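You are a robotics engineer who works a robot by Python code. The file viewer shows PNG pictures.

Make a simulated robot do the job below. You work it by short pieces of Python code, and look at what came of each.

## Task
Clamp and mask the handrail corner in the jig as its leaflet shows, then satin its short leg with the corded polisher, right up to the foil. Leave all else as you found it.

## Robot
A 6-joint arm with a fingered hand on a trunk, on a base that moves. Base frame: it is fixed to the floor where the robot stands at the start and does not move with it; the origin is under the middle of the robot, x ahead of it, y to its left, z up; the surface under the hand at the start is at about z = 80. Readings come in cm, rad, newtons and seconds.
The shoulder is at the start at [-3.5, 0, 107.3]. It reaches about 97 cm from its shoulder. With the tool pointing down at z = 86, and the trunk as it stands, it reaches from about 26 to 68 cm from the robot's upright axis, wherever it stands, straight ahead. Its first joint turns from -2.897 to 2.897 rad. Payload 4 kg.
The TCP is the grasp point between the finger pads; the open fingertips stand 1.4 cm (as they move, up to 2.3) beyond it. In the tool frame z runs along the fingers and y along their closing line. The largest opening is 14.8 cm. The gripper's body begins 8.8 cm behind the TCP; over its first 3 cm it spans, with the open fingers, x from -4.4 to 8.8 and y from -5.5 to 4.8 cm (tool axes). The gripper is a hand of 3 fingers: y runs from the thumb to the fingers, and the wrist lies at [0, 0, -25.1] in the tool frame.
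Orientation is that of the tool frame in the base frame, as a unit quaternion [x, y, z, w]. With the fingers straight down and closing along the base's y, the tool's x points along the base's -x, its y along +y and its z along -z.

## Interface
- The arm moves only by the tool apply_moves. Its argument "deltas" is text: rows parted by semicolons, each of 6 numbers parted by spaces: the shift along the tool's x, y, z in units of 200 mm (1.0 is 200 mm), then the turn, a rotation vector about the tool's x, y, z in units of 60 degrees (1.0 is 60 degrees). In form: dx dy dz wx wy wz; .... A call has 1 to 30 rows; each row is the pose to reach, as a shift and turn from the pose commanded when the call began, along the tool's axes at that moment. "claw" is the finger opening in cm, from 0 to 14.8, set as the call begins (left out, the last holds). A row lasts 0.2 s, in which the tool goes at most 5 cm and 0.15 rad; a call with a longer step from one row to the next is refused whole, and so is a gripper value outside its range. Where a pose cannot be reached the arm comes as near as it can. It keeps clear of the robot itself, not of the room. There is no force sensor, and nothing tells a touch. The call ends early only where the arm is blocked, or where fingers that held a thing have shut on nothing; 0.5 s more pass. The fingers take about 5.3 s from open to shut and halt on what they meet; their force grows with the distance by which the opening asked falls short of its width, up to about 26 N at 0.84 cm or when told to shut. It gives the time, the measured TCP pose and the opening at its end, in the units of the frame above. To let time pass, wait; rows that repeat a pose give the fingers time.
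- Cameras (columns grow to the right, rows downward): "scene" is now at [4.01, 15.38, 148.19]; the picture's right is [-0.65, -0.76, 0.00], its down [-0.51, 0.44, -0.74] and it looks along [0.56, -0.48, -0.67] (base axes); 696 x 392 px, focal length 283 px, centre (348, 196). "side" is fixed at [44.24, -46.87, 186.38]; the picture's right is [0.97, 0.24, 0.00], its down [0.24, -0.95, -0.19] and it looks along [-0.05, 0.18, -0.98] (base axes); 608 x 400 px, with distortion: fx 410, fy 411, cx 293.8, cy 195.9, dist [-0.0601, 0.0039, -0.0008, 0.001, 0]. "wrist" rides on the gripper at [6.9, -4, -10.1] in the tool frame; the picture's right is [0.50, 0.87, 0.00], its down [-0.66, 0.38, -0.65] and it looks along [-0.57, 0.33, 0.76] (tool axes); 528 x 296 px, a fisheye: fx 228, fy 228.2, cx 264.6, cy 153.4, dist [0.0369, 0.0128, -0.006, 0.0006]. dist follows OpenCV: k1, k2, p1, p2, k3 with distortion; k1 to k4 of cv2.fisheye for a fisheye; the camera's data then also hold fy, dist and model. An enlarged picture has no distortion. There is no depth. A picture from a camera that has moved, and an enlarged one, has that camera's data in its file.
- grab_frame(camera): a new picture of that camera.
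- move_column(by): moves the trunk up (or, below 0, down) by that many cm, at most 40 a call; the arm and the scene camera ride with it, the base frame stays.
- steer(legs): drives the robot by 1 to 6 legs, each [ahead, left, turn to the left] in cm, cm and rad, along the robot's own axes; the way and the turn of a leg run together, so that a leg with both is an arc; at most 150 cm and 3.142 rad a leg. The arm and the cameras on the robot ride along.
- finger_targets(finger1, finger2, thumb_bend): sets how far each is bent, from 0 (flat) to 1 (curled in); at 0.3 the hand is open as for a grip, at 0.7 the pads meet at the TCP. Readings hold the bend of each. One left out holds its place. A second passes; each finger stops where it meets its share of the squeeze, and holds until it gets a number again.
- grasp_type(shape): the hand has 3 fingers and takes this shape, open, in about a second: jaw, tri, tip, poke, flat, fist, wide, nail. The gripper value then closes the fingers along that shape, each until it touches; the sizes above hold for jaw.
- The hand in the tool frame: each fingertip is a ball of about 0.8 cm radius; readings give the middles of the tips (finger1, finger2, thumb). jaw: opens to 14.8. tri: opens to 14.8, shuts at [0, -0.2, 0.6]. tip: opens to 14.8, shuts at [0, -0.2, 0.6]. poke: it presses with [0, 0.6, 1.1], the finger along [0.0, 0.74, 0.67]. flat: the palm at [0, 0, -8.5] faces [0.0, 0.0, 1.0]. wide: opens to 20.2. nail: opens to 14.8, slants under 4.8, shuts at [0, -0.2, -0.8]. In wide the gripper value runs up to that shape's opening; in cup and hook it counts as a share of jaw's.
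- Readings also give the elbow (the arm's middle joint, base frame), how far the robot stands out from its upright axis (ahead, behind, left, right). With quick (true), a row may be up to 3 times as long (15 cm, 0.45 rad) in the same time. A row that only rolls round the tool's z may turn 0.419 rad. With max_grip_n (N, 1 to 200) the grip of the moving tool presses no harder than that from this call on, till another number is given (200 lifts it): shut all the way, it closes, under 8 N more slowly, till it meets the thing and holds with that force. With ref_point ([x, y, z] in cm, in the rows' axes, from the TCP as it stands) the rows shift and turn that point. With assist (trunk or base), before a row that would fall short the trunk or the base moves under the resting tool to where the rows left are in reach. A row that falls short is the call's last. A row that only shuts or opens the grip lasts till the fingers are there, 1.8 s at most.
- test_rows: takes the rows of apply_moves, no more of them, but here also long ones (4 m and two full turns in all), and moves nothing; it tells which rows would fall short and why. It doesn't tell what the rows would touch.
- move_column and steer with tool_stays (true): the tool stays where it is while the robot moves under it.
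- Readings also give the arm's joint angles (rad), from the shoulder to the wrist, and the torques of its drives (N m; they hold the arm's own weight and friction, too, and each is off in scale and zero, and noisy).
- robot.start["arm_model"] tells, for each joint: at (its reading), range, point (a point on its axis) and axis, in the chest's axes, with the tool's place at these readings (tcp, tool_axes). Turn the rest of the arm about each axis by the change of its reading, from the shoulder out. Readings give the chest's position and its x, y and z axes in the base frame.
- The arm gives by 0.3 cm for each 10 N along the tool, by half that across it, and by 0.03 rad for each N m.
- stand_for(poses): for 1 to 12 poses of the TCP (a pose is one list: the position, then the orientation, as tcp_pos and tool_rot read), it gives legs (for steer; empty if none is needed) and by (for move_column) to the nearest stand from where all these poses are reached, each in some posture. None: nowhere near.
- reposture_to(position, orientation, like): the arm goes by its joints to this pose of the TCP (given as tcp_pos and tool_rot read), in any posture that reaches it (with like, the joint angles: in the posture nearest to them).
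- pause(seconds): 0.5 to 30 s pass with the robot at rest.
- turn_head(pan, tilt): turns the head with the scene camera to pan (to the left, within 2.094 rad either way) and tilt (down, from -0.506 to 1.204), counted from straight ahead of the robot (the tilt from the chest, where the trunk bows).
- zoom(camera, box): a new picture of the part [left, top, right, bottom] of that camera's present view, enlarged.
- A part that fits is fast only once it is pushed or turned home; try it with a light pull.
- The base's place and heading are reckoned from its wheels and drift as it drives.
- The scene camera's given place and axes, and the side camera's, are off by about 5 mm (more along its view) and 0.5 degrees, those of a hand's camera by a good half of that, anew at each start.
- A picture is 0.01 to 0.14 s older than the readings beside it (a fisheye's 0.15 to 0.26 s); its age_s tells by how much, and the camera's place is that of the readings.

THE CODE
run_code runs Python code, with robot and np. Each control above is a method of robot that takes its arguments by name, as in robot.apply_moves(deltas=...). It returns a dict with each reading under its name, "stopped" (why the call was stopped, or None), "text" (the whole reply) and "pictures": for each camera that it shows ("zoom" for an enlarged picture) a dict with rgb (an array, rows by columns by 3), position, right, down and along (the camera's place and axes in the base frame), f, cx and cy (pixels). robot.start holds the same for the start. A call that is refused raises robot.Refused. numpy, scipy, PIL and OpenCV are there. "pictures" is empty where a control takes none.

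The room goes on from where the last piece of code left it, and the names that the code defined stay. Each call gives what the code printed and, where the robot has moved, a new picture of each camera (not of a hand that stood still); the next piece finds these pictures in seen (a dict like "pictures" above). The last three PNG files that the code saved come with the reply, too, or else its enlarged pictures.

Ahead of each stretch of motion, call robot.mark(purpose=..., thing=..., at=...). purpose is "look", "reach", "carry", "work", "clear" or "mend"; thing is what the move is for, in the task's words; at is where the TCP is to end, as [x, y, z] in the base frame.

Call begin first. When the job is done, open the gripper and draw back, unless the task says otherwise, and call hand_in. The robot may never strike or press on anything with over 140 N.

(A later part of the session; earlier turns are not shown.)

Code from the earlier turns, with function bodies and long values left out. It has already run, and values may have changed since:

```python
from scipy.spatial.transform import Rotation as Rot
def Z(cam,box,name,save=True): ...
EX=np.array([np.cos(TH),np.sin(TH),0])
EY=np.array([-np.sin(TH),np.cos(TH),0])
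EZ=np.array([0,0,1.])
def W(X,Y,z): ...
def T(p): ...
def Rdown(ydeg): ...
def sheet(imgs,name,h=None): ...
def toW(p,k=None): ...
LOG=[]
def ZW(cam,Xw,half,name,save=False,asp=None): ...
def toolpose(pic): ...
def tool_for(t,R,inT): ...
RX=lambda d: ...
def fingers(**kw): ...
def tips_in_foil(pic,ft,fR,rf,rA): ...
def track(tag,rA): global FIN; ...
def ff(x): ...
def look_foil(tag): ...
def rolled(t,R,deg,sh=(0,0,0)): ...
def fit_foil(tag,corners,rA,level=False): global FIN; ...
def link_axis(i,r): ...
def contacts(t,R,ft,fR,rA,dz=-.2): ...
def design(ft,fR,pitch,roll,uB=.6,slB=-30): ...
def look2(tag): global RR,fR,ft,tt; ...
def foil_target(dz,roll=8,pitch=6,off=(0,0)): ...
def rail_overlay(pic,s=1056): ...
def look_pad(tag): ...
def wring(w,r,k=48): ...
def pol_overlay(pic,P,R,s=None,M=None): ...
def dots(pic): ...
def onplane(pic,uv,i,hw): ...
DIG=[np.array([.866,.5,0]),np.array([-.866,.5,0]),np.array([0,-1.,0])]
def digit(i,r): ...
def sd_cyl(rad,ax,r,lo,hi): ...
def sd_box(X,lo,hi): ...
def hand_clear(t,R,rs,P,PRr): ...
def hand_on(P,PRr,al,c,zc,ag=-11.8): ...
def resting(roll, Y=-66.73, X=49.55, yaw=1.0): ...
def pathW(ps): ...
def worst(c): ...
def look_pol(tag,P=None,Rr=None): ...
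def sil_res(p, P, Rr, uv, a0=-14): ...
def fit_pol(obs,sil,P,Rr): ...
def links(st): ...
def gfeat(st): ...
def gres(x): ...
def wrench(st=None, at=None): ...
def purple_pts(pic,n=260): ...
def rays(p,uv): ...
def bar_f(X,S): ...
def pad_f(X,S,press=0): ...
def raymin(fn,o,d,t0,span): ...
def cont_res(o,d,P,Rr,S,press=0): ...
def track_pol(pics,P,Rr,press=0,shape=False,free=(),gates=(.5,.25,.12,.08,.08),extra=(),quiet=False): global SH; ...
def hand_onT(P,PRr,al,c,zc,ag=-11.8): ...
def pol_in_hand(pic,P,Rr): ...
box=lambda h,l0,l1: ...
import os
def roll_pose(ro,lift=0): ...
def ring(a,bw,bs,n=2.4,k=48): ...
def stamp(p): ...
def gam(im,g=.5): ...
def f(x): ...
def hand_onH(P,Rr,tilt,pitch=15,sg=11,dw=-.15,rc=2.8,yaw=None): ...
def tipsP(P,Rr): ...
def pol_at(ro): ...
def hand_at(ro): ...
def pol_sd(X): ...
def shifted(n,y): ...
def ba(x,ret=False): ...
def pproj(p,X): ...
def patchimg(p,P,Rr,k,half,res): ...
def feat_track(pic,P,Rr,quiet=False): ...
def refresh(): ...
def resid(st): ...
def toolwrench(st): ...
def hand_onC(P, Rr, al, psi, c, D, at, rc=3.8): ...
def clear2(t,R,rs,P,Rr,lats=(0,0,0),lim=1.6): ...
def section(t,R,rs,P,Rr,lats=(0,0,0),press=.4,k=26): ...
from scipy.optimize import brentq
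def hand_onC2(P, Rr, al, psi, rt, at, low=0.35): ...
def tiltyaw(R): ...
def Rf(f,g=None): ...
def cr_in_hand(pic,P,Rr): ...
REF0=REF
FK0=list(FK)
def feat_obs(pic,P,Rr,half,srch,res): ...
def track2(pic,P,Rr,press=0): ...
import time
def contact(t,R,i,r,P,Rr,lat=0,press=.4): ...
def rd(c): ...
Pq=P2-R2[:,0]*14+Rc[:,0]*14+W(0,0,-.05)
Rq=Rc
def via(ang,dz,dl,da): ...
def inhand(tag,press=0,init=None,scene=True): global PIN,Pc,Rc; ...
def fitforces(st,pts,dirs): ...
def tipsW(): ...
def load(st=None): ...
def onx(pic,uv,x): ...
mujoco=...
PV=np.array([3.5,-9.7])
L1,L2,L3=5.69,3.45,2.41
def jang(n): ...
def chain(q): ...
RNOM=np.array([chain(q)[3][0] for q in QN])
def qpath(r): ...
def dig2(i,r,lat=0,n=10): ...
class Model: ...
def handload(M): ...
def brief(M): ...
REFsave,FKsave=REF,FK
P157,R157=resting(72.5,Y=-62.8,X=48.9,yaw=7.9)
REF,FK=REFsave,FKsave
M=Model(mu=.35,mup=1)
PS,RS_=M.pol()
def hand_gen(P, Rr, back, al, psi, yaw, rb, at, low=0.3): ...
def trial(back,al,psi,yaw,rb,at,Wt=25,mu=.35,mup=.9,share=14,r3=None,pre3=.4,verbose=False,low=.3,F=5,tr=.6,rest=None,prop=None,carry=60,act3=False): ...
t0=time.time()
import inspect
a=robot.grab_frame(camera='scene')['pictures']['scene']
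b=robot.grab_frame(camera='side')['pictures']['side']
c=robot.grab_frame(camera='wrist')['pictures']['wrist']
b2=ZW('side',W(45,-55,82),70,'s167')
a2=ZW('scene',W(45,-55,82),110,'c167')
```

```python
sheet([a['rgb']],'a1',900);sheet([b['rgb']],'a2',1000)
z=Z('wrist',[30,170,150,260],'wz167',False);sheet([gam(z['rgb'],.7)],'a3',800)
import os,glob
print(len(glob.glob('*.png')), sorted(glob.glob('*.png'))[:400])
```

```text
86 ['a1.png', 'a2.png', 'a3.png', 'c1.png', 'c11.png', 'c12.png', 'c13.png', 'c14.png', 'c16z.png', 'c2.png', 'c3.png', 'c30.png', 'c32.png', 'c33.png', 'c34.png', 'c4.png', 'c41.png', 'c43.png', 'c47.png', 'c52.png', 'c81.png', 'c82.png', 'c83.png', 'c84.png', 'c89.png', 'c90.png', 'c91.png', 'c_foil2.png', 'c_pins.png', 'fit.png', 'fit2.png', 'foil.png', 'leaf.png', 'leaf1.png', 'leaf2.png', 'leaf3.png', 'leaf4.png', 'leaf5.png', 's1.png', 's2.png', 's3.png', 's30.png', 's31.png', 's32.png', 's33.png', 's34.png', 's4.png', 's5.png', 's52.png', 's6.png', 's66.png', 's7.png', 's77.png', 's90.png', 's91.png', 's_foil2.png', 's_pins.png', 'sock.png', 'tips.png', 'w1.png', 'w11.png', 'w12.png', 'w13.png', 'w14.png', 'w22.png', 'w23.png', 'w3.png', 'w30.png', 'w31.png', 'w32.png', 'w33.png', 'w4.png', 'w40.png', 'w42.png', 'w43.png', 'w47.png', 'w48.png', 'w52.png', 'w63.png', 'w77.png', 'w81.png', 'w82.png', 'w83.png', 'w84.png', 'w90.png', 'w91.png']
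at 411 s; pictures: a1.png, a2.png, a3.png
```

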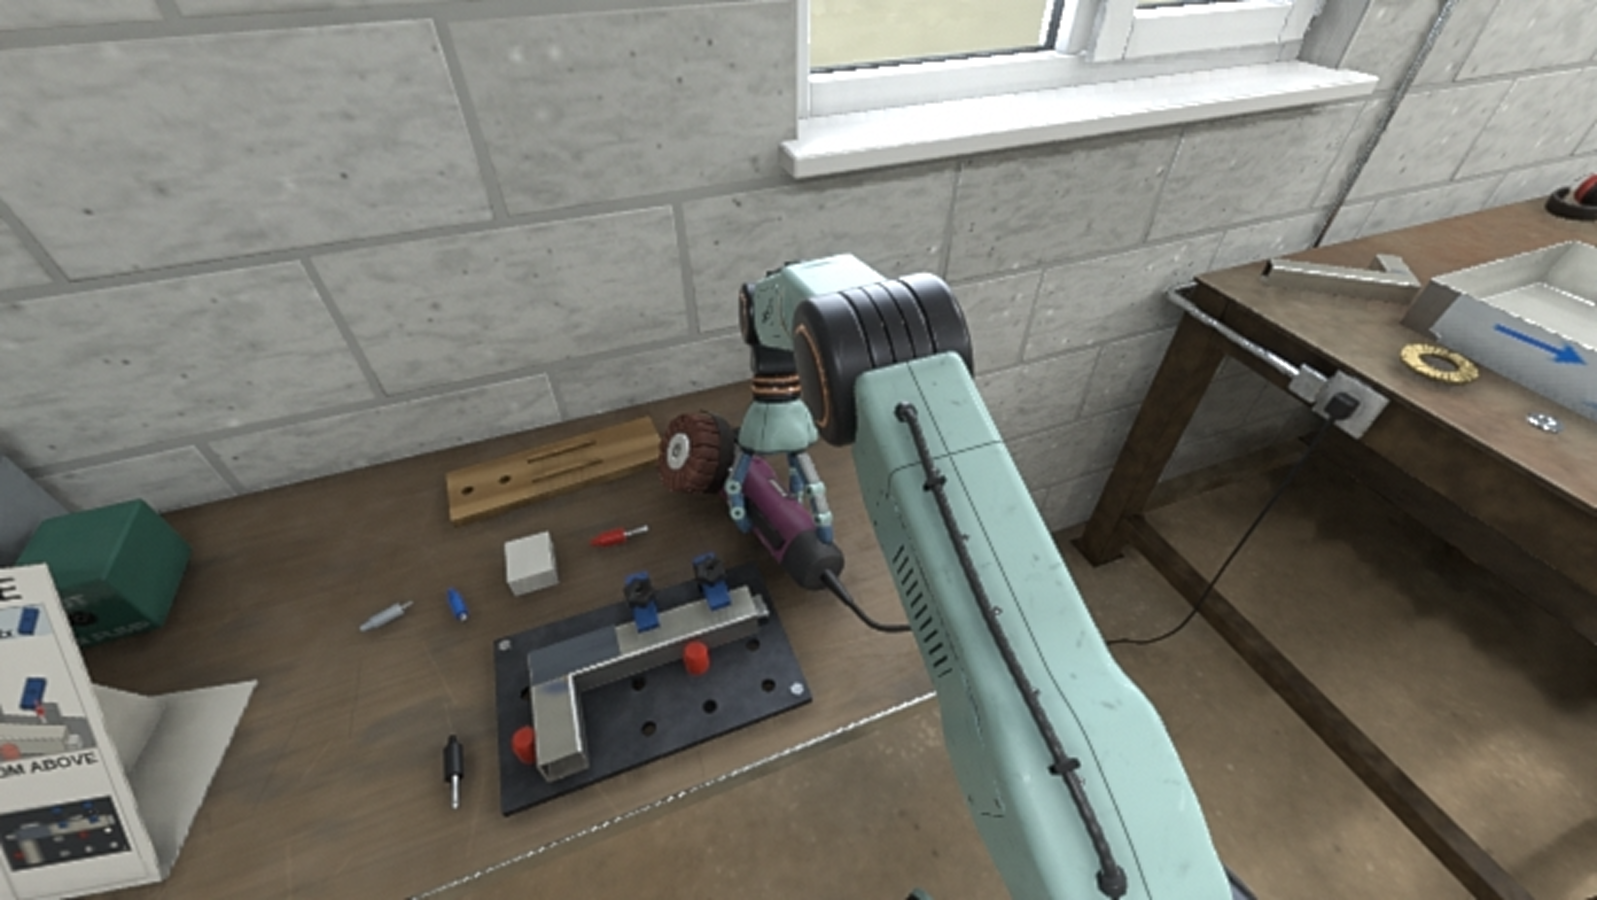

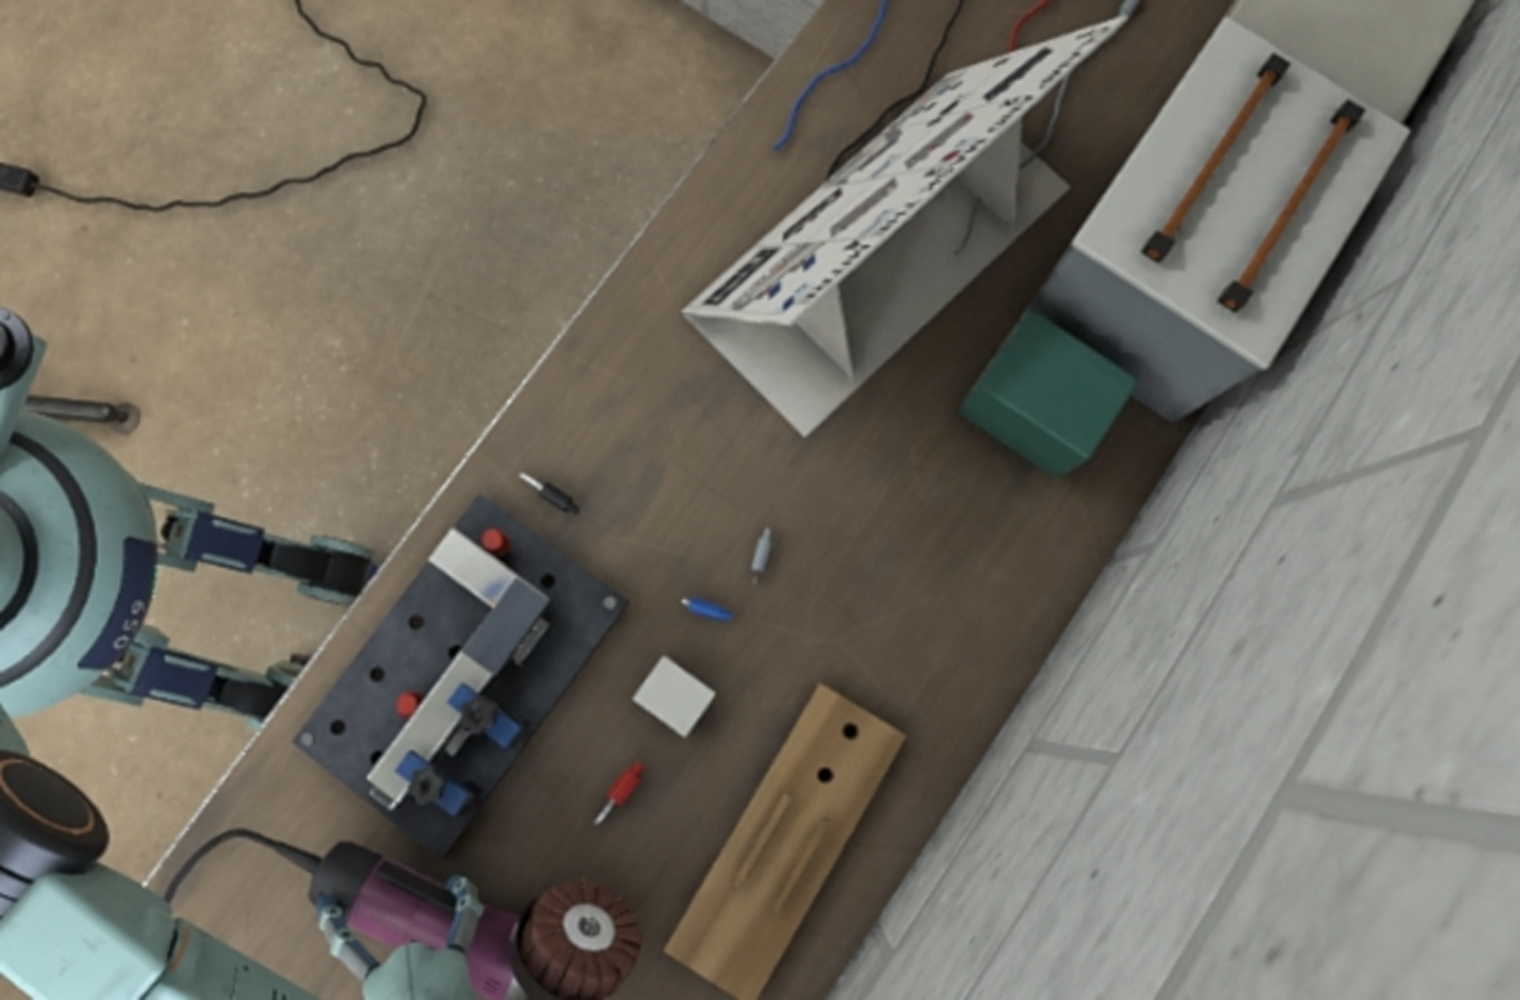

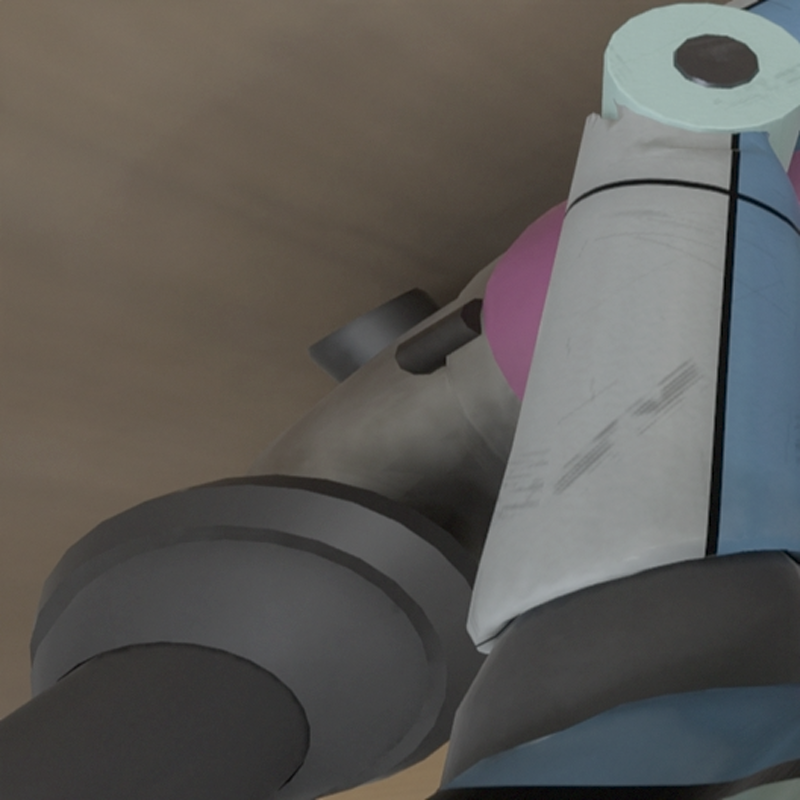

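```python
print(len(LOG),type(LOG[0]))
print(PV,L1,L2,L3)
for r in [10.9,8.2,7,6,5,4,3,2,.8]:
    q=qpath(r);print(r,np.degrees(np.cumsum(q)).round(0),chain(q).round(1).tolist())
for i,s in enumerate(LOG):
    if s['time_s']>335:
        tp=np.array(s['fingertips']);F_,M_=wrench(s)
        print(i,s['time_s'],s['shape'],s['bend'],'r',[round(float(tp[k]@DIG[k]),2) for k in range(3)],'lat',[round(float(tp[k]@np.cross([0,0,1],DIG[k])),2) for k in range(3)],'z',tp[:,2].tolist(),T(toW(np.array(s['tcp_pos']))).round(1),F_)
```

```text
219 <class 'dict'>
[ 3.5 -9.7] 5.69 3.45 2.41
10.9 [-53. -32. -24.] [[3.5, -9.7], [8.1, -6.3], [9.9, -3.4], [10.9, -1.2]]
8.2 [-34. -22.  -6.] [[3.5, -9.7], [6.7, -5.0], [8.0, -1.8], [8.2, 0.6]]
7 [-37.  -4.   3.] [[3.5, -9.7], [6.9, -5.1], [7.1, -1.7], [7.0, 0.7]]
6 [-37.   7.  12.] [[3.5, -9.7], [6.9, -5.2], [6.5, -1.7], [6.0, 0.6]]
5 [-34.  17.  16.] [[3.5, -9.7], [6.7, -5.0], [5.7, -1.7], [5.0, 0.6]]
4 [-29.  25.  20.] [[3.5, -9.7], [6.3, -4.7], [4.8, -1.6], [4.0, 0.6]]
3 [-24.  31.  25.] [[3.5, -9.7], [5.8, -4.5], [4.0, -1.5], [3.0, 0.6]]
2 [-17.  36.  28.] [[3.5, -9.7], [5.2, -4.3], [3.1, -1.4], [2.0, 0.7]]
0.8 [-7. 39. 31.] [[3.5, -9.7], [4.2, -4.1], [2.0, -1.4], [0.8, 0.7]]
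178 338.4 jaw [0.41, 0.41, 0.42] r [6.11, 6.19, 6.2] lat [-0.01, -0.06, 0.06] z [0.65, 0.61, 0.56] [ 49.8 -70.1  85.9] [-2.4  0.1  0.2]
179 339.8 jaw [0.41, 0.41, 0.42] r [6.11, 6.19, 6.2] lat [-0.01, -0.06, 0.06] z [0.65, 0.61, 0.56] [ 49.9 -68.3  83.5] [ 1.4 -2.7  2. ]
180 341.3 jaw [0.45, 0.57, 0.5] r [5.39, 3.42, 4.51] lat [0.12, 0.75, -0.12] z [0.6, 0.25, 0.59] [ 49.6 -68.4  83.5] [ 0.1 -3.9 -3.1]
181 342.3 fingers [0.43, 0.57, 0.52] r [5.73, 3.28, 4.01] lat [0.02, 0.47, 0.02] z [0.57, 0.74, 0.58] [ 49.7 -68.7  83.4] [-1.1 -7.4 -2.2]
182 346.1 fingers [0.45, 0.55, 0.51] r [5.31, 3.63, 4.43] lat [-0.05, -0.06, 0.02] z [0.6, 0.71, 0.57] [ 49.6 -66.4  85.2] [ 2.7 -2.4  4. ]
183 347.0 fingers [0.46, 0.54, 0.51] r [5.31, 3.6, 4.43] lat [-0.02, 0.11, 0.02] z [0.61, 0.81, 0.57] [ 49.6 -66.4  85.2] [ 2.  -0.2  3.2]
184 348.0 fingers [0.45, 0.56, 0.54] r [5.41, 3.43, 3.88] lat [0.2, 0.12, -0.06] z [0.58, 0.6, 0.77] [ 49.6 -66.5  85.2] [-5.1 -3.5  6.2]
185 349.1 fingers [0.46, 0.58, 0.5] r [5.28, 3.09, 4.19] lat [-0.09, 0.28, -0.07] z [0.66, 0.37, 0.5] [ 49.7 -66.6  86. ] [ 1.6 -2.5 -5.6]
186 351.1 fingers [0.45, 0.6, 0.54] r [5.38, 2.69, 3.65] lat [-0.12, 0.18, 0.07] z [0.68, 0.27, 0.62] [ 49.8 -68.7  85.4] [-0.9 -0.4  4.2]
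187 352.6 jaw [0.4, 0.41, 0.4] r [6.36, 6.2, 6.29] lat [-0.03, 0.06, -0.07] z [0.59, 0.64, 0.58] [ 49.8 -68.7  85.1] [ 0.3 -0.2 -0.3]
188 357.6 jaw [0.42, 0.41, 0.43] r [5.98, 6.0, 6.04] lat [-0.0, 0.01, 0.01] z [0.57, 0.58, 0.61] [ 48.3 -69.6  85.4] [-0.9  0.1  0.2]
189 358.5 jaw [0.42, 0.41, 0.43] r [5.94, 6.0, 6.04] lat [-0.09, 0.01, 0.01] z [0.6, 0.58, 0.61] [ 48.3 -68.6  83.8] [ 1.9 -0.5  0.3]
190 360.0 jaw [0.66, 0.65, 0.46] r [1.99, 2.06, 5.28] lat [1.24, -1.25, 0.0] z [-0.13, -0.07, 0.62] [ 48.4 -68.7  83.8] [ 2.5 -5.5  0.5]
191 362.5 jaw [0.6, 0.59, 0.47] r [2.85, 2.95, 4.74] lat [0.92, -0.73, 0.01] z [0.25, 0.42, 0.52] [ 48.4 -67.1  85.7] [-0.  -8.1  6.3]
192 364.5 jaw [0.65, 0.65, 0.46] r [2.04, 2.0, 5.1] lat [0.74, -0.81, -0.01] z [0.26, 0.17, 0.59] [ 48.3 -69.4  85.4] [-1.   6.9 10.3]
193 366.2 jaw [0.43, 0.43, 0.42] r [5.72, 5.68, 5.82] lat [-0.01, -0.02, 0.0] z [0.55, 0.55, 0.58] [ 48.3 -69.6  85. ] [-0.2  0.4  0. ]
194 369.6 jaw [0.43, 0.43, 0.43] r [5.72, 5.72, 5.82] lat [-0.01, -0.06, 0.0] z [0.55, 0.62, 0.58] [ 60.6 -79.7  85.9] [ 2.7 -0.7 -0.4]
195 370.6 fingers [0.51, 0.33, 0.51] r [4.42, 7.6, 4.32] lat [-0.01, -0.04, -0.04] z [0.65, 0.63, 0.63] [ 60.6 -79.7  85.9] [-2.7  0.9 -0.4]
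196 372.0 fingers [0.51, 0.33, 0.51] r [4.42, 7.6, 4.32] lat [-0.01, -0.04, -0.04] z [0.65, 0.63, 0.63] [ 62.3 -78.7  81.9] [ 5.  -1.8 -0.6]
197 373.3 fingers [0.58, 0.33, 0.67] r [2.85, 7.6, 0.95] lat [0.51, -0.04, -0.03] z [1.09, 0.63, 0.35] [ 62.1 -78.4  82. ] [ 4.8  3.3 -2.8]
198 375.3 fingers [0.59, 0.33, 0.64] r [2.56, 7.6, 1.32] lat [0.25, -0.04, 0.0] z [1.1, 0.63, 0.16] [ 61.7 -74.9  90.3] [-7.   4.1 -3.6]
199 376.9 fingers [0.69, 0.33, 0.66] r [0.92, 7.6, 1.57] lat [0.06, -0.04, -0.05] z [0.57, 0.63, 0.58] [ 60.5 -69.5  93.9] [ 1.1 -0.7 -0.5]
200 380.6 jaw [0.37, 0.37, 0.38] r [6.89, 6.99, 7.03] lat [-0.01, -0.01, -0.05] z [0.62, 0.52, 0.57] [ 50.2 -66.8  86.9] [ 1.8  0.1 -0.6]
201 382.1 jaw [0.36, 0.37, 0.38] r [7.15, 6.99, 7.03] lat [0.11, -0.01, -0.05] z [0.61, 0.52, 0.57] [ 49.7 -64.1  83.3] [ 2.9 -2.7 -0.8]
202 383.4 fingers [0.36, 0.37, 0.39] r [7.17, 6.99, 5.46] lat [0.19, -0.01, 0.03] z [0.53, 0.52, 0.78] [ 49.7 -64.1  83.3] [-1.1 -1.3  0.1]
203 384.2 fingers [0.36, 0.36, 0.4] r [7.2, 6.98, 4.9] lat [0.19, -0.15, -0.01] z [0.45, 0.66, 0.81] [ 49.7 -64.   83.1] [1.1 0.5 1.8]
204 386.2 fingers [0.34, 0.35, 0.4] r [7.54, 7.12, 4.38] lat [0.76, -0.39, 0.04] z [0.51, 0.65, 0.9] [ 49.5 -63.6  85.7] [ 4.5 -7.6 -6.7]
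205 388.3 jaw [0.36, 0.37, 0.37] r [7.07, 6.93, 6.89] lat [0.23, 0.0, 0.0] z [0.56, 0.64, 0.57] [ 49.3 -63.   83.4] [ 0.4 -2.7 -1.3]
206 389.3 fingers [0.35, 0.36, 0.58] r [7.33, 7.12, 3.73] lat [0.5, -0.63, -0.05] z [0.53, 0.51, 0.87] [ 49.3 -62.7  83.4] [-3.5  4.1  5.6]
207 391.3 fingers [0.33, 0.34, 0.61] r [7.67, 7.51, 3.1] lat [0.99, -0.92, 0.02] z [0.54, 0.44, 0.98] [ 49.5 -63.1  85.8] [  1.   -0.1 -17.4]
208 393.9 fingers [0.36, 0.35, 0.67] r [7.04, 7.21, 1.71] lat [0.17, -0.45, 0.07] z [0.57, 0.6, 0.85] [ 49.6 -63.1  86.8] [-2.  4. 10.]
209 400.4 jaw [0.3, 0.3, 0.3] r [8.13, 8.21, 8.22] lat [-0.05, 0.02, 0.08] z [0.62, 0.59, 0.65] [ 45.6 -63.1  89.4] [ 1.1  0.3 -0.4]
210 400.9 jaw [0.3, 0.3, 0.3] r [8.13, 8.21, 8.22] lat [-0.05, 0.02, 0.08] z [0.62, 0.59, 0.65] [ 45.7 -63.2  89. ] [-0.   0.2 -1. ]
211 402.1 fingers [0.3, 0.37, 0.38] r [8.13, 6.85, 4.93] lat [-0.05, 0.08, 0.02] z [0.62, 0.58, 0.91] [ 45.6 -63.2  89. ] [-0.6  0.5 -0.4]
212 404.6 fingers [0.27, 0.37, 0.51] r [8.66, 6.85, 4.03] lat [-0.07, 0.08, 0.04] z [0.42, 0.58, 0.51] [ 46.2 -62.5  82.9] [-1.4 -2.7  2.8]
213 405.4 fingers [0.25, 0.37, 0.51] r [8.7, 6.85, 3.55] lat [0.15, 0.08, -0.01] z [0.29, 0.58, 0.24] [ 46.2 -62.8  82.6] [ 5.2 -5.8  2.5]
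214 406.7 fingers [0.26, 0.52, 0.56] r [8.77, 4.14, 3.55] lat [0.1, 0.01, -0.04] z [0.46, 0.69, 0.71] [ 46.3 -62.7  82.9] [ 7.  -3.3  7.8]
215 407.6 fingers [0.26, 0.51, 0.56] r [8.77, 4.14, 3.55] lat [0.1, 0.01, -0.04] z [0.46, 0.69, 0.71] [ 46.4 -63.1  83.3] [ 4.5 -5.4  6. ]
216 409.2 fingers [0.26, 0.51, 0.56] r [8.71, 4.13, 4.1] lat [0.01, 0.19, -0.01] z [0.36, 0.83, 0.87] [ 46.3 -63.1  84.2] [ -5.2  -0.4 -17.2]
217 410.3 fingers [0.27, 0.5, 0.55] r [8.66, 4.36, 4.26] lat [-0.14, 0.21, -0.01] z [0.46, 0.84, 0.88] [ 46.3 -63.1  85.3] [ -3.7  -0.3 -20.3]
218 411.3 fingers [0.26, 0.5, 0.59] r [8.64, 4.51, 4.21] lat [0.13, 0.09, 0.03] z [0.42, 0.88, 1.2] [ 46.4 -63.1  85.4] [  4.5  -1.8 -19. ]
at 411 s; pictures: none, as the robot has not moved
```

```python
import linecache
fn=trial.__code__.co_filename
ks=[k for k in linecache.cache if k[:5]==fn[:5]]
print(ks[-14:])
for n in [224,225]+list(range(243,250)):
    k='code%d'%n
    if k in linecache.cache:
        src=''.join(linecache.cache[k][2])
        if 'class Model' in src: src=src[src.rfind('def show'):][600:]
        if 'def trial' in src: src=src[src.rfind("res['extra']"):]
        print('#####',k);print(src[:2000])
for i in (204,207,216,217,218): load(LOG[i]);print(wrench(LOG[i]))
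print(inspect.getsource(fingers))
```

```text
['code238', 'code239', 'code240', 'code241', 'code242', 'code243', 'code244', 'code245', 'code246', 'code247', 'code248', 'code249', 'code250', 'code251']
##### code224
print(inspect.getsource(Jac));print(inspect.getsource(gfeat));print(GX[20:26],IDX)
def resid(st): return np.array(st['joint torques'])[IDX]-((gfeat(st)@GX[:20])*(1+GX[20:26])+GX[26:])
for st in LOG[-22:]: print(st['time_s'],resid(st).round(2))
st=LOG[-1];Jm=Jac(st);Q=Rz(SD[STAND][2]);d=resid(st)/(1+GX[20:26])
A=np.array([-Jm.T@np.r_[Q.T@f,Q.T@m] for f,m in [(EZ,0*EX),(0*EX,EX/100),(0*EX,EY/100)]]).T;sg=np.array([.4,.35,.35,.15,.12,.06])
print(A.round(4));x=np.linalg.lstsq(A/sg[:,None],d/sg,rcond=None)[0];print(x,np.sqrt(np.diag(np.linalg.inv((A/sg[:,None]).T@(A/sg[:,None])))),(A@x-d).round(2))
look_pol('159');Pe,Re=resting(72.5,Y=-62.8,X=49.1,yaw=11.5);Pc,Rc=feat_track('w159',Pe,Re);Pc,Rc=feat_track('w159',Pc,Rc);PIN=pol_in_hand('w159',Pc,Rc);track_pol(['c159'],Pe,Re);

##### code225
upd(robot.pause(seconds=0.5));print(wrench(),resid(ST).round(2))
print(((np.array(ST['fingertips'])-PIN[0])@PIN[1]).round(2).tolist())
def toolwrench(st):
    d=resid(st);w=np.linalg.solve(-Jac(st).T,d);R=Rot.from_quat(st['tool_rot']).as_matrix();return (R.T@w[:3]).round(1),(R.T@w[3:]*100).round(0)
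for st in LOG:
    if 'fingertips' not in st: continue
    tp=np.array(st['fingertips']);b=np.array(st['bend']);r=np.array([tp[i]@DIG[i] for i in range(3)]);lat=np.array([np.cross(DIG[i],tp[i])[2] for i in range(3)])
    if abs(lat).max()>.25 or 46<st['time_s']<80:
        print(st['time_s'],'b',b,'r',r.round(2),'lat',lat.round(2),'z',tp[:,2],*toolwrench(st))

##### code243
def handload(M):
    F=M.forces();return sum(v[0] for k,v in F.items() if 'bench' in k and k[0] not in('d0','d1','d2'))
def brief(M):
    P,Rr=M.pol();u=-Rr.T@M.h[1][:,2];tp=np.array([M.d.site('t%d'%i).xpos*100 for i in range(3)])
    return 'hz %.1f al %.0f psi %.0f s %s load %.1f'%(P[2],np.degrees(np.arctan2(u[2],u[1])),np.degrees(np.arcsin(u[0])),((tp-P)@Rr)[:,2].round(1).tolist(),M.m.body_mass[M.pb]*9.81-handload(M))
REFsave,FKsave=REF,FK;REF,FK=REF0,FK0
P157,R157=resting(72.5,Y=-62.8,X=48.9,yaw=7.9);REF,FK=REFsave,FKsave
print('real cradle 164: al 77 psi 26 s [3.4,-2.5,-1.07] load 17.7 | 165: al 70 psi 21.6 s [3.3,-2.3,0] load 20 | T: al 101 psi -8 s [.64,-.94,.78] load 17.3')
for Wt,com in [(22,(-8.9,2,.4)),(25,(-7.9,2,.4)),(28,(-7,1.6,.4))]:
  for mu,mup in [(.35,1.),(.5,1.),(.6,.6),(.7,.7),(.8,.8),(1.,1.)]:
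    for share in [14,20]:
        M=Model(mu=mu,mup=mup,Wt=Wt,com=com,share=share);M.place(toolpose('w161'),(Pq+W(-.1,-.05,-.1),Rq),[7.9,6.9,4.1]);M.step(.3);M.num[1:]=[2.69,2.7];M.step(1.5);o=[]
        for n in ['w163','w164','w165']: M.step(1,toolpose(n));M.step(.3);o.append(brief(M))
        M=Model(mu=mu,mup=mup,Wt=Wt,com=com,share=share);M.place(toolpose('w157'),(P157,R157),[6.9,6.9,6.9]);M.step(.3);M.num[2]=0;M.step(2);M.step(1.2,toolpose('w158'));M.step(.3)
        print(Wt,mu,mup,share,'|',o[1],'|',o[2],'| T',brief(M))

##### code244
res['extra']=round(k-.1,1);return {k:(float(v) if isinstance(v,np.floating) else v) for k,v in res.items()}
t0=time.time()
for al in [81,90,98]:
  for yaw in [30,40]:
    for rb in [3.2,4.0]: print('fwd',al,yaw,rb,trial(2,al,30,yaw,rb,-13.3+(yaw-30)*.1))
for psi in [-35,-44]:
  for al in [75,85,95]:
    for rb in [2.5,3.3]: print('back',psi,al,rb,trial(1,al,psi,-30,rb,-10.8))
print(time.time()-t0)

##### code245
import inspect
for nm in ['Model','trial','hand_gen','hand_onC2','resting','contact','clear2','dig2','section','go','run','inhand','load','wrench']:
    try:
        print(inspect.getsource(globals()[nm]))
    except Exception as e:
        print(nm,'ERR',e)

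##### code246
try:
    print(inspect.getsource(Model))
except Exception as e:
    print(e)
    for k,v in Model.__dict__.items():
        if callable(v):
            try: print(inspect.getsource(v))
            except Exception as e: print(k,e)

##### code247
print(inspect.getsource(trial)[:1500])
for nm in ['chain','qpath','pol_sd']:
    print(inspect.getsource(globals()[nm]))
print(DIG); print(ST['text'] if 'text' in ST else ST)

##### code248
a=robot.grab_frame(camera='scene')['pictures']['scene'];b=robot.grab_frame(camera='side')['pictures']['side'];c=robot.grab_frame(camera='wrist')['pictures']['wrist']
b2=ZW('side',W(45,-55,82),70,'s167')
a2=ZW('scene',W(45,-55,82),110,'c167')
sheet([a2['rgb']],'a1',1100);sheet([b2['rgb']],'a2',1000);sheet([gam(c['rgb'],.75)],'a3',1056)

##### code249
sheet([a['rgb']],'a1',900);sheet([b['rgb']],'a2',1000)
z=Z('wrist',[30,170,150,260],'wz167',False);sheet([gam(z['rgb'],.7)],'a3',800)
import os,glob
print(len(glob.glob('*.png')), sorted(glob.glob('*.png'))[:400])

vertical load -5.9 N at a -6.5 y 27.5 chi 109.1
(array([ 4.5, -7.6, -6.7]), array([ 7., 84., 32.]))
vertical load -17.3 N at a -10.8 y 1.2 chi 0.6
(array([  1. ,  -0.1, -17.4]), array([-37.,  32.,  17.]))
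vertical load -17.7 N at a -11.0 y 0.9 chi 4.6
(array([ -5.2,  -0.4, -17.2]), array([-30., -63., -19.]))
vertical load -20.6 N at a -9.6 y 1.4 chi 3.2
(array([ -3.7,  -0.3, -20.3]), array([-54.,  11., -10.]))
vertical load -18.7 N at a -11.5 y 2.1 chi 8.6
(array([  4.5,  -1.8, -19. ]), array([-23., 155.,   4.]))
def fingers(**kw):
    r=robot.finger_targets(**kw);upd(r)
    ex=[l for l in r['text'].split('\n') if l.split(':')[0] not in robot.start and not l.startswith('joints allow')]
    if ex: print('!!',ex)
at 411 s; pictures: none, as the robot has not moved
```

```python
for i,s in enumerate(LOG[:178]):
    if 'fingertips' not in s: continue
    tp=np.array(s['fingertips']);lat=np.array([np.cross(DIG[k],tp[k])[2] for k in range(3)])
    if 46<s['time_s']<85 or abs(lat).max()>.4:
        try: F_,M_=toolwrench(s)
        except Exception as e: F_=M_=None
        print(i,s['time_s'],s['shape'],s['bend'],'r',[round(float(tp[k]@DIG[k]),2) for k in range(3)],'lat',lat.round(2).tolist(),'z',tp[:,2].tolist(),s['tcp_pos'][2],F_,M_)
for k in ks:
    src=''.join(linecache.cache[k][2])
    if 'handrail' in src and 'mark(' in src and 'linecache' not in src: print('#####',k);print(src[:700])
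```

```text
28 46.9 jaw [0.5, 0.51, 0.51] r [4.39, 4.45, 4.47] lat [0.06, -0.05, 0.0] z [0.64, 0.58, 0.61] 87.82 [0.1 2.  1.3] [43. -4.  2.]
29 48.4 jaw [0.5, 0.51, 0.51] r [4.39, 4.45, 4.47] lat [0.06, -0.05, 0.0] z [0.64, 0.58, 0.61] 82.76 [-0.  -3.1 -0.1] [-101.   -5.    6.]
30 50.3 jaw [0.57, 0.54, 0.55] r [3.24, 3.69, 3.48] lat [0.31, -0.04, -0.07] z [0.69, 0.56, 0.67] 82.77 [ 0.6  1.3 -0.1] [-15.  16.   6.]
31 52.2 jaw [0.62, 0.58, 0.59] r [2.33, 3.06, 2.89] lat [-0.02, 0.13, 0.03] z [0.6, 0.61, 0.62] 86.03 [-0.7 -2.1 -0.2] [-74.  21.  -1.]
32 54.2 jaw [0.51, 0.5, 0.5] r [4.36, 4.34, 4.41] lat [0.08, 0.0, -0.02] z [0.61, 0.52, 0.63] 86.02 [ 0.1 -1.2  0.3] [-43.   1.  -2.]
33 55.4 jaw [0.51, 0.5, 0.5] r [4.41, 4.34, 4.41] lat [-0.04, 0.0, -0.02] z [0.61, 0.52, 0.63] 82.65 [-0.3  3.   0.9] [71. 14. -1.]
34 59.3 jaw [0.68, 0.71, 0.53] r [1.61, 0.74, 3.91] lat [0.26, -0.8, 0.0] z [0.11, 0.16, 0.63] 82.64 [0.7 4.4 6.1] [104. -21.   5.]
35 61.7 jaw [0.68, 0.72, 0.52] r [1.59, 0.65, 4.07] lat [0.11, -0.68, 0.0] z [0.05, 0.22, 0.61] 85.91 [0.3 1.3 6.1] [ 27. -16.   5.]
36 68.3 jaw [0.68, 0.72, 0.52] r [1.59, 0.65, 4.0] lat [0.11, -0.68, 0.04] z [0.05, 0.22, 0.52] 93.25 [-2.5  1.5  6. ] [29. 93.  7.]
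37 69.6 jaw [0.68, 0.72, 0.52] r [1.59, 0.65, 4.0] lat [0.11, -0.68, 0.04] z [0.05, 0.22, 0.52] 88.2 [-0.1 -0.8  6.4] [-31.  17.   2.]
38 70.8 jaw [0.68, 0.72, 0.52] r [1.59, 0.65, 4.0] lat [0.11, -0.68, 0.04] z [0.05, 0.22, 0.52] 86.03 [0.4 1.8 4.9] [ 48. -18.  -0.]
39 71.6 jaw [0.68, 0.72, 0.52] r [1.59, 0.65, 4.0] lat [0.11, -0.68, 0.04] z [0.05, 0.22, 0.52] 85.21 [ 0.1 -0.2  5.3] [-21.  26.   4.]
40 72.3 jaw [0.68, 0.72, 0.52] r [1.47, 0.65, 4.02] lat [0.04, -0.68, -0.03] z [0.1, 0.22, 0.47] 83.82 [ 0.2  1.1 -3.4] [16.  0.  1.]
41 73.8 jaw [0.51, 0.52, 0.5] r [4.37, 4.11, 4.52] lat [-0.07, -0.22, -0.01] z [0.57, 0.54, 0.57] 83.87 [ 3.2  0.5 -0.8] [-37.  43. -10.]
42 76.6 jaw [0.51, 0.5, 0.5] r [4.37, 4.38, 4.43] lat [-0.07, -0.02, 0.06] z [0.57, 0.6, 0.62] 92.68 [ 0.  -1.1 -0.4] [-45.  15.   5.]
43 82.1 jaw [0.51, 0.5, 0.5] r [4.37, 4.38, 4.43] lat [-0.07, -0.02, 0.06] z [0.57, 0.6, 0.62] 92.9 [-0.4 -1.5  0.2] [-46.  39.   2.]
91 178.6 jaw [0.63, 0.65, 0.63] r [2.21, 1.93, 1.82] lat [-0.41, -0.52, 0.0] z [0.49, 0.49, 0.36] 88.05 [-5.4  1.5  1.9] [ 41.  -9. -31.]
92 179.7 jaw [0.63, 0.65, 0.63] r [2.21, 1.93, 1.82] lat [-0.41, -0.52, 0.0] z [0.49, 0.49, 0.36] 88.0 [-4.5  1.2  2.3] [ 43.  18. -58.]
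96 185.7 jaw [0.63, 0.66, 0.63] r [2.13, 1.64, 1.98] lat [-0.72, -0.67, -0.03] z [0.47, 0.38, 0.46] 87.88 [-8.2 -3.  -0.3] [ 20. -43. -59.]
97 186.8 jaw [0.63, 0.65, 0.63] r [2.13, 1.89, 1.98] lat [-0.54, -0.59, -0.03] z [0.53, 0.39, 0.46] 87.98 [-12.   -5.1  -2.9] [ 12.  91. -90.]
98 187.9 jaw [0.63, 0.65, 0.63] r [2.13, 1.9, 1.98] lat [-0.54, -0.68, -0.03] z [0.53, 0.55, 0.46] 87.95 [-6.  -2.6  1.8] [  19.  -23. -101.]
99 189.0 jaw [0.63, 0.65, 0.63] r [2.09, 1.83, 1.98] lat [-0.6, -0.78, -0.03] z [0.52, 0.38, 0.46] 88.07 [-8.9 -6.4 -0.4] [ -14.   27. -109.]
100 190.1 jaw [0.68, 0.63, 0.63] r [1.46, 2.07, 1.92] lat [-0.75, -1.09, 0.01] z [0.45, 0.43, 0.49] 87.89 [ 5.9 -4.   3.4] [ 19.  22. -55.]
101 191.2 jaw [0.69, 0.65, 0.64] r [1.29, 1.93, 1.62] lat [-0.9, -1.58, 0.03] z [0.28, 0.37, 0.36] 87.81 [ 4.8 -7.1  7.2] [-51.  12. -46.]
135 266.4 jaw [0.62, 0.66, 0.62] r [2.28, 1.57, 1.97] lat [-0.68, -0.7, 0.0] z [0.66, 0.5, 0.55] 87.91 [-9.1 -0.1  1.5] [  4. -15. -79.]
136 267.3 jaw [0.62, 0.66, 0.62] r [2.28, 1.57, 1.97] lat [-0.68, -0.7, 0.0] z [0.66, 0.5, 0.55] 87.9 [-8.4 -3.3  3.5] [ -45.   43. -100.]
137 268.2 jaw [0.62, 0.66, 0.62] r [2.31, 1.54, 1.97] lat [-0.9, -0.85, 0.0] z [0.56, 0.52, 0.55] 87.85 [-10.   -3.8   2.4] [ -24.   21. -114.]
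at 411 s; pictures: none, as the robot has not moved
```

```python
import time,multiprocessing as mp,pickle
print(mujoco.__version__,RNOM.round(1)[[0,1,2,-2,-1]])
DEF=dict(mu=.4,mup=.4,Wt=25,Mo=198,wc=1.5,ks=1.,kl=12,t2=1.45,st=26,sf=13,rb=2.9,tl=2.2,tors=0.)
qq=lambda R:np.roll(Rot.from_matrix(R).as_quat(),1)
class M2:
    def __init__(s,prop='',**kw):
        p=s.p=dict(DEF,**kw);s.share=np.array([p['sf'],p['sf'],p['st']]);V=[]
        for i in range(3):
            for th in np.linspace(0,2*np.pi,12,endpoint=False):
                for z in (-8.7,-11.3): V.append(DIG[i]*3.3+[1.5*np.cos(th),1.5*np.sin(th),z])
        V+=[[2.7*np.cos(th),2.7*np.sin(th),-15.3] for th in np.linspace(0,2*np.pi,12,endpoint=False)]
        f=lambda v:' '.join('%.5f'%(x/100) for x in np.ravel(v));fg='';act='';sen='';k=p['ks'];t2=p['t2']
        for i in range(3):
            az=np.arctan2(DIG[i][1],DIG[i][0]);lat='' if i==2 else f'<joint name="l{i}" axis="-1 0 0"/>'
            fg+=f'''<body pos="{f(DIG[i]*PV[0]+[0,0,PV[1]])}" euler="0 0 {az}" gravcomp="1">{lat}<joint name="a{i}" axis="0 -1 0"/><geom class="h" name="p{i}" fromto="0 0 0 0 0 {L1/100}" size=".0097"/><site name="sp{i}" size=".1"/>
            <body pos="0 0 {L1/100}" gravcomp="1"><joint name="b{i}" axis="0 -1 0" range="-.1 2"/><geom class="h" name="m{i}" fromto="0 0 0 0 0 {L2/100}" size=".0086"/><site name="sm{i}" size=".1"/>
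            <body pos="0 0 {L2/100}" gravcomp="1"><joint name="c{i}" axis="0 -1 0" range="-.16 2"/><geom class="h" name="d{i}" fromto="0 0 0 0 0 {L3/100}" size=".0078"/><site name="t{i}" pos="0 0 {L3/100}" size=".1"/></body></body></body>'''
            act+=f'<position joint="a{i}" kp="{35*k}" forcerange="-3 3"/><position joint="b{i}" kp="{6*k}" forcerange="-{t2} {t2}"/><position joint="c{i}" kp="{3*k}" forcerange="-.8 .8"/>'
            sen+=f'<touch site="sp{i}"/><touch site="sm{i}"/><touch site="t{i}"/>'
        act+=''.join(f'<position joint="l{i}" kp="{p["kl"]}" forcerange="-{p["tl"]} {p["tl"]}"/>' for i in (0,1))
        xml=f'''<mujoco><compiler angle="radian"/><option timestep="0.002" cone="elliptic" impratio="30" integrator="implicitfast" noslip_iterations="2"/>
        <default><joint damping=".12" armature=".002"/><geom friction="{p['mu']} {p['tors']+1e-5} .0001" condim="{4 if p['tors'] else 3}" solref=".006 1" solimp=".95 .99 .001" contype="1" conaffinity="6"/><default class="h"><geom type="capsule" contype="2" conaffinity="5" density="2500" friction=".15"/></default></default>
        <asset><mesh name="palm" vertex="{f(V)}"/></asset><worldbody><geom name="bench" type="plane" size="2 2 .1" pos="0 0 .8" contype="4" conaffinity="3" friction=".4"/>{prop}
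        <body name="mo" mocap="true"/><body name="hand" gravcomp="1"><freejoint/><inertial pos="0 0 0" mass="20" diaginertia=".5 .5 .5"/><geom class="h" name="palm" type="mesh" mesh="palm"/><geom class="h" name="wrist" fromto="0 0 -.16 0 0 -.25" size=".028"/><geom class="h" name="cam" type="sphere" pos=".075 -.0435 -.109" size=".016"/>{fg}</body>
        <body name="pol"><freejoint/><inertial pos="{f((-p['Mo']/p['Wt'],p['wc'],.4))}" mass="{p['Wt']/9.81-.02}" diaginertia=".004 .013 .014"/>
        <geom name="barrel" type="capsule" fromto="-.228 0 0 -.05 0 0" size="{p['rb']/100}"/><geom name="neck" type="capsule" fromto="-.05 0 0 -.045 0 0" size=".031"/><geom name="head" type="sphere" pos="-.005 0 0" size=".037"/>
        <geom name="tail" type="sphere" pos="-.235 0 0" size=".0335" contype="0" conaffinity="4"/>
        <geom name="wheel" type="cylinder" fromto="0 .047 0 0 .087 0" size=".053"/><geom name="handle" type="capsule" fromto="-.004 -.005 .03 -.004 -.005 .128" size=".016"/>
        <body><joint name="pad" type="slide" axis="0 -1 0" range="0 .004" stiffness="900" springref="-.0027" damping="5" armature=".3" solreflimit=".005 1"/><geom name="paddle" type="box" pos="-.1528 .033 0" size=".0472 .006 .009" mass=".02" friction="{p['mup']}"/></body></body>
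        </worldbody><equality><weld body1="mo" body2="hand" solref=".04 1" solimp=".999 .9999 .001"/></equality><actuator>{act}</actuator><sensor>{sen}</sensor></mujoco>'''
        s.m=mujoco.MjModel.from_xml_string(xml);s.d=mujoco.MjData(s.m);s.hb=s.m.body('hand').id;s.pb=s.m.body('pol').id;s.ext=None;s.pa=s.m.jnt_qposadr[s.m.body_jntadr[s.pb]];s.ts=[s.m.site('t%d'%i).id for i in range(3)]
    def place(s,hand,pol,rs):
        mujoco.mj_resetData(s.m,s.d);Model.place(s,hand,pol,rs);s.ext=None
        for i in range(3): s.d.ctrl[3*i:3*i+3]=qpath(s.u[i])
    def step(s,T_,to=None):
        m,d=s.m,s.d;h0=s.h;to=to or h0;n=int(round(T_*50));q0=qq(h0[1]);q1=qq(to[1]);q1=q1*np.sign(q0@q1)
        for k in range(n):
            f=(k+1)/n;f=f*f*(3-2*f);d.mocap_pos[0]=(h0[0]*(1-f)+to[0]*f)/100;d.mocap_quat[0]=q0*(1-f)+q1*f;S=d.sensordata
            for i in range(3):
                u=s.u[i]
                if u>s.num[i] and S[3*i]+S[3*i+1]+S[3*i+2]<s.share[i]: s.u[i]=max(s.num[i],u-.06)
                elif u<s.num[i]: s.u[i]=min(s.num[i],u+.06)
                else: continue
                d.ctrl[3*i:3*i+3]=qpath(s.u[i])
            if s.ext: s.ext(s,f)
            mujoco.mj_step(m,d,10)
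        s.h=to
    forces=Model.forces;pol=Model.pol;show=Model.show
    def obs(s):
        P,Rr=s.pol();u=-Rr.T@s.h[1][:,2];tp=s.d.site_xpos[s.ts]*100;Fs=np.zeros(3);Ms=np.zeros(3);f6=np.zeros(6)
        for k in range(s.d.ncon):
            c=s.d.contact[k];t1,t2=s.m.geom_contype[c.geom1]==2,s.m.geom_contype[c.geom2]==2
            if t1!=t2:
                mujoco.mj_contactForce(s.m,s.d,k,f6);Fv=c.frame.reshape(3,3).T@f6[:3]*(1 if t1 else -1);Fs+=Fv;Ms+=np.cross(c.pos*100-P,Fv)
        return dict(al=np.degrees(np.arctan2(u[2],u[1])),psi=np.degrees(np.arcsin(u[0])),tp=(tp-P)@Rr,tt=(tp-s.h[0])@s.h[1],load=Fs[2],mr=Ms@Rr[:,0],pad=s.d.joint('pad').qpos[0]*100)
TP={n:toolpose('w%d'%n) for n in (157,158,161,162,163,164,165,166)}
OBS={158:(101,-8,[.64,-.94,.78],17.3,21,207),164:(77,26,[3.4,-2.5,-1.07],17.7,18,216),165:(70,21.6,[3.3,-2.3,0],20.3,30,217),166:(67.8,21,[3.35,-2.38,.02],19,38,218)}
def replay(off=(0,0,0,0),verbose=False,**kw):
    M=M2(**kw);e=[]
    def cmp(n):
        o=M.obs();O=OBS[n];r=np.r_[(o['al']-O[0])/2.5,(o['psi']-O[1])/1.5,(o['tp'][:,2]-O[2])/.25,(o['load']-O[3])/1.5,(o['mr']-O[4])/12,(o['tt']-np.array(LOG[O[5]]['fingertips'])).ravel()/np.tile([.3,.3,.15],3)]
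        e.append(np.log1p(r**2/4).sum()*2.5)
        if verbose: M.show(str(n));print('      resid',r.round(1).tolist())
    M.place(TP[161],(Pq+W(-.1+off[3],-.05+off[0],-.05),Rq),[8.1,6.9,4.15]);M.step(.2);M.step(.2,TP[162]);M.num[1:]=[2.69,3.26];M.step(1.4);M.step(.6,TP[163])
    for n in (164,165): M.step(1,TP[n]);M.step(.3);cmp(n)
    M.num[1:]=.8;M.step(1,TP[166]);cmp(166)
    M.place(TP[157],(P157+W(off[2],off[1],0),R157),[6.95,6.93,6.9]);M.step(.2);M.num[2]=.8;M.step(1.4);M.step(1.2,TP[158]);M.step(.5);cmp(158)
    return e
t0=time.time();print(replay(mu=.35,mup=1.,verbose=True),time.time()-t0)
print(replay(mu=.6,mup=.6,verbose=True))
```

```text
3.10.0 [10.9  8.2  7.   1.6 -0.1]
164 headz 83.71 roll 39 al 52 psi 28.6 pad 0.08 [[-21.4, 2.1, 3.6], [-13.0, 2.4, -2.8], [-12.1, -3.6, 1.1]] r [8.1, 3.71, 4.63] z [0.6, 0.9, 1.0]
      {'head-bench': '7/0.40', 'tail-bench': '0/0.38', 'm1-paddle': '11/0.32', 'd1-barrel': '2/0.35', 'd2-barrel': '18/0.35'}
      resid [-9.9, 1.7, 0.7, -1.2, 8.6, 0.1, 0.5, -1.7, -1.1, 1.9, 1.3, -0.5, 0.4, 0.0, -1.8, 0.8]
165 headz 83.69 roll 34 al 46 psi 24.8 pad -0.00 [[-21.5, 2.2, 3.5], [-13.0, 2.4, -2.8], [-11.8, -3.2, 1.8]] r [8.1, 3.83, 4.7] z [0.6, 1.0, 1.0]
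      {'head-bench': '7/0.34', 'm1-paddle': '7/0.67', 'd1-barrel': '6/0.22', 'd2-barrel': '18/0.33'}
      resid [-9.5, 2.1, 0.7, -1.8, 7.4, -1.6, -0.8, -1.8, -0.5, 1.2, 1.7, -0.5, 0.8, 0.0, -1.5, 0.8]
166 headz 83.68 roll 32 al 44 psi 23.2 pad 0.04 [[-21.3, 1.7, 3.7], [-12.9, 2.4, -2.8], [-11.8, -3.1, 2.0]] r [8.1, 4.15, 4.2] z [0.6, 1.0, 1.2]
      {'head-bench': '7/0.40', 'm1-paddle': '13/0.51', 'd1-barrel': '8/0.35', 'd2-barrel': '27/0.31'}
      resid [-9.6, 1.4, 1.4, -1.6, 7.8, -0.3, -1.4, -1.3, -1.3, 1.5, 1.6, 0.4, 0.9, -0.1, 0.0, 0.2]
158 headz 83.64 roll 63 al 94 psi -8.1 pad 0.41 [[-5.7, -3.8, 0.6], [-17.4, -3.7, -1.1], [-11.5, 4.3, -0.7]] r [7.46, 7.61, 3.17] z [0.6, 0.6, 1.6]
      {'head-bench': '5/0.35', 'd0-neck': '16/0.34', 'd1-barrel': '15/0.14', 'd2-paddle': '20/0.91'}
      resid [-2.8, -0.1, -0.2, -0.6, -5.9, 2.1, 1.1, -1.3, 0.8, 0.2, -0.2, 0.2, 0.8, -0.1, -0.2, 3.9]
[np.float64(24.640439896710667), np.float64(25.76547023874125), np.float64(24.001770616412685), np.float64(16.79913738366746)] 0.36255812644958496
164 headz 83.92 roll 75 al 91 psi 26.5 pad 0.40 [[-22.6, 0.7, 3.6], [-13.5, 4.2, -1.3], [-13.3, -3.4, -1.6]] r [8.34, 4.08, 4.67] z [0.6, 1.0, 1.0]
      {'bench-wheel': '6/0.35', 'd0-barrel': '4/0.35', 'd1-paddle': '13/0.60', 'd2-barrel': '17/0.56'}
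      resid [5.8, 0.3, 0.8, 4.6, -2.1, 0.9, -1.9, -1.0, -0.8, 1.4, 0.6, 0.8, 1.2, 0.0, -1.9, 0.8]
165 headz 84.49 roll 81 al 97 psi 24.5 pad 0.41 [[-22.6, 0.6, 3.6], [-13.6, 4.3, -0.5], [-13.3, -3.4, -1.6]] r [8.18, 3.92, 4.83] z [0.6, 1.0, 1.0]
      {'bench-wheel': '7/0.54', 'd0-barrel': '2/0.37', 'd1-paddle': '12/0.60', 'd2-barrel': '18/0.50'}
      resid [11.0, 1.9, 1.3, 7.3, -6.5, -1.4, -2.9, -1.8, -0.1, 1.0, 2.0, 0.5, 1.2, 0.0, -1.9, 0.9]
166 headz 84.60 roll 82 al 97 psi 24.1 pad 0.41 [[-22.4, -0.5, 3.6], [-13.6, 4.3, -0.3], [-13.2, -3.4, -1.6]] r [8.22, 4.43, 4.17] z [0.6, 1.1, 1.3]
      {'bench-wheel': '3/0.60', 'd0-barrel': '9/0.58', 'd1-paddle': '22/0.60', 'd2-barrel': '29/0.41'}
      resid [11.7, 2.1, 1.2, 8.2, -6.7, 2.2, -1.3, -1.2, -0.8, 1.1, 1.3, 1.7, 1.7, -0.1, 0.1, 0.7]
158 headz 83.65 roll 69 al 101 psi -6.8 pad 0.42 [[-5.6, -3.8, 0.2], [-17.5, -3.6, -1.2], [-11.5, 4.3, -0.0]] r [7.56, 7.68, 3.0] z [0.5, 0.5, 1.5]
      {'head-bench': '3/0.46', 'd0-neck': '17/0.53', 'd1-barrel': '15/0.12', 'd2-paddle': '24/0.57'}
      resid [-0.2, 0.8, -1.8, -1.1, -3.2, 3.4, 1.2, -1.2, 1.4, -0.0, -0.3, 0.6, 0.7, -0.1, 0.3, 3.5]
[np.float64(19.899904924972432), np.float64(34.49984987408679), np.float64(33.467793450885665), np.float64(15.962233114590541)]
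at 411 s; pictures: none, as the robot has not moved
```

```python
NM=['mu','mup','Wt','Mo','wc','ks','kl','t2','st','sf','rb','o0','o1','o2','o3']
LO=np.array([.2,.2,20,175,0,.7,7,1.1,13,8,2.8,-.2,-.2,-.3,-.4]);HI=np.array([1.1,1.3,33,220,2.6,1.6,18,3,30,28,3.1,.2,.2,.3,.4])
def unpack(x,uni=False):
    v=LO+(HI-LO)*np.clip(x,0,1);kw=dict(zip(NM[:11],v[:11]))
    if uni: kw['mup']=kw['mu']
    return kw,v[11:]
def cost_free(x):
    kw,off=unpack(x);return sum(replay(off,**kw))
def cost_uni(x):
    kw,off=unpack(x,True);return sum(replay(off,**kw))
def cmaes(fun,x0,sig,lam,gens,out,seed=0):
    rng=np.random.default_rng(seed);n=len(x0);mu=lam//2;w=np.log(mu+.5)-np.log(np.arange(1,mu+1));w/=w.sum();me=1/(w**2).sum()
    cc_=(4+me/n)/(n+4+2*me/n);cs=(me+2)/(n+me+5);c1=2/((n+1.3)**2+me);cm=min(1-c1,2*(me-2+1/me)/((n+2)**2+me));ds=1+cs+2*max(0,np.sqrt((me-1)/(n+1))-1)
    m=np.array(x0,float);C=np.eye(n);pc=np.zeros(n);ps=np.zeros(n);H=[];chi=np.sqrt(n)*(1-1/(4*n))
    for g in range(gens):
        D,B=np.linalg.eigh(C);D=np.sqrt(np.maximum(D,1e-12));Y=(rng.standard_normal((lam,n))*D)@B.T;X=m+sig*Y
        f=np.array([fun(np.clip(x,0,1)) for x in X]);H+=[(a,np.clip(x,0,1)) for a,x in zip(f,X)];f=f+np.std(f)*8*((X-np.clip(X,0,1))**2).sum(1)
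        i=np.argsort(f)[:mu];y=w@Y[i];m=m+sig*y;ps=(1-cs)*ps+np.sqrt(cs*(2-cs)*me)*(B@((B.T@y)/D));pc=(1-cc_)*pc+np.sqrt(cc_*(2-cc_)*me)*y
        C=(1-c1-cm)*C+c1*np.outer(pc,pc)+cm*(Y[i].T*w)@Y[i];sig*=np.exp(cs/ds*(np.linalg.norm(ps)/chi-1))
        pickle.dump((H,m,sig),open(out+'.tmp','wb'));os.replace(out+'.tmp',out)
JOBS={}
def bg(name,fun,*a):
    p=mp.get_context('fork').Process(target=fun,args=a,daemon=True);p.start();JOBS[name]=p
bg('f',cmaes,cost_free,np.full(15,.45),.22,28,30,'cal_f.pk',1);bg('u',cmaes,cost_uni,np.full(15,.45),.22,28,30,'cal_u.pk',2)
time.sleep(50)
for n in 'fu':
    H,m_,sg_=pickle.load(open('cal_%s.pk'%n,'rb'));print(n,len(H),min(h[0] for h in H),JOBS[n].is_alive())
```

```text
f 168 51.17356434922622 True
u 168 50.18840196132706 True
at 411 s; pictures: none, as the robot has not moved
```

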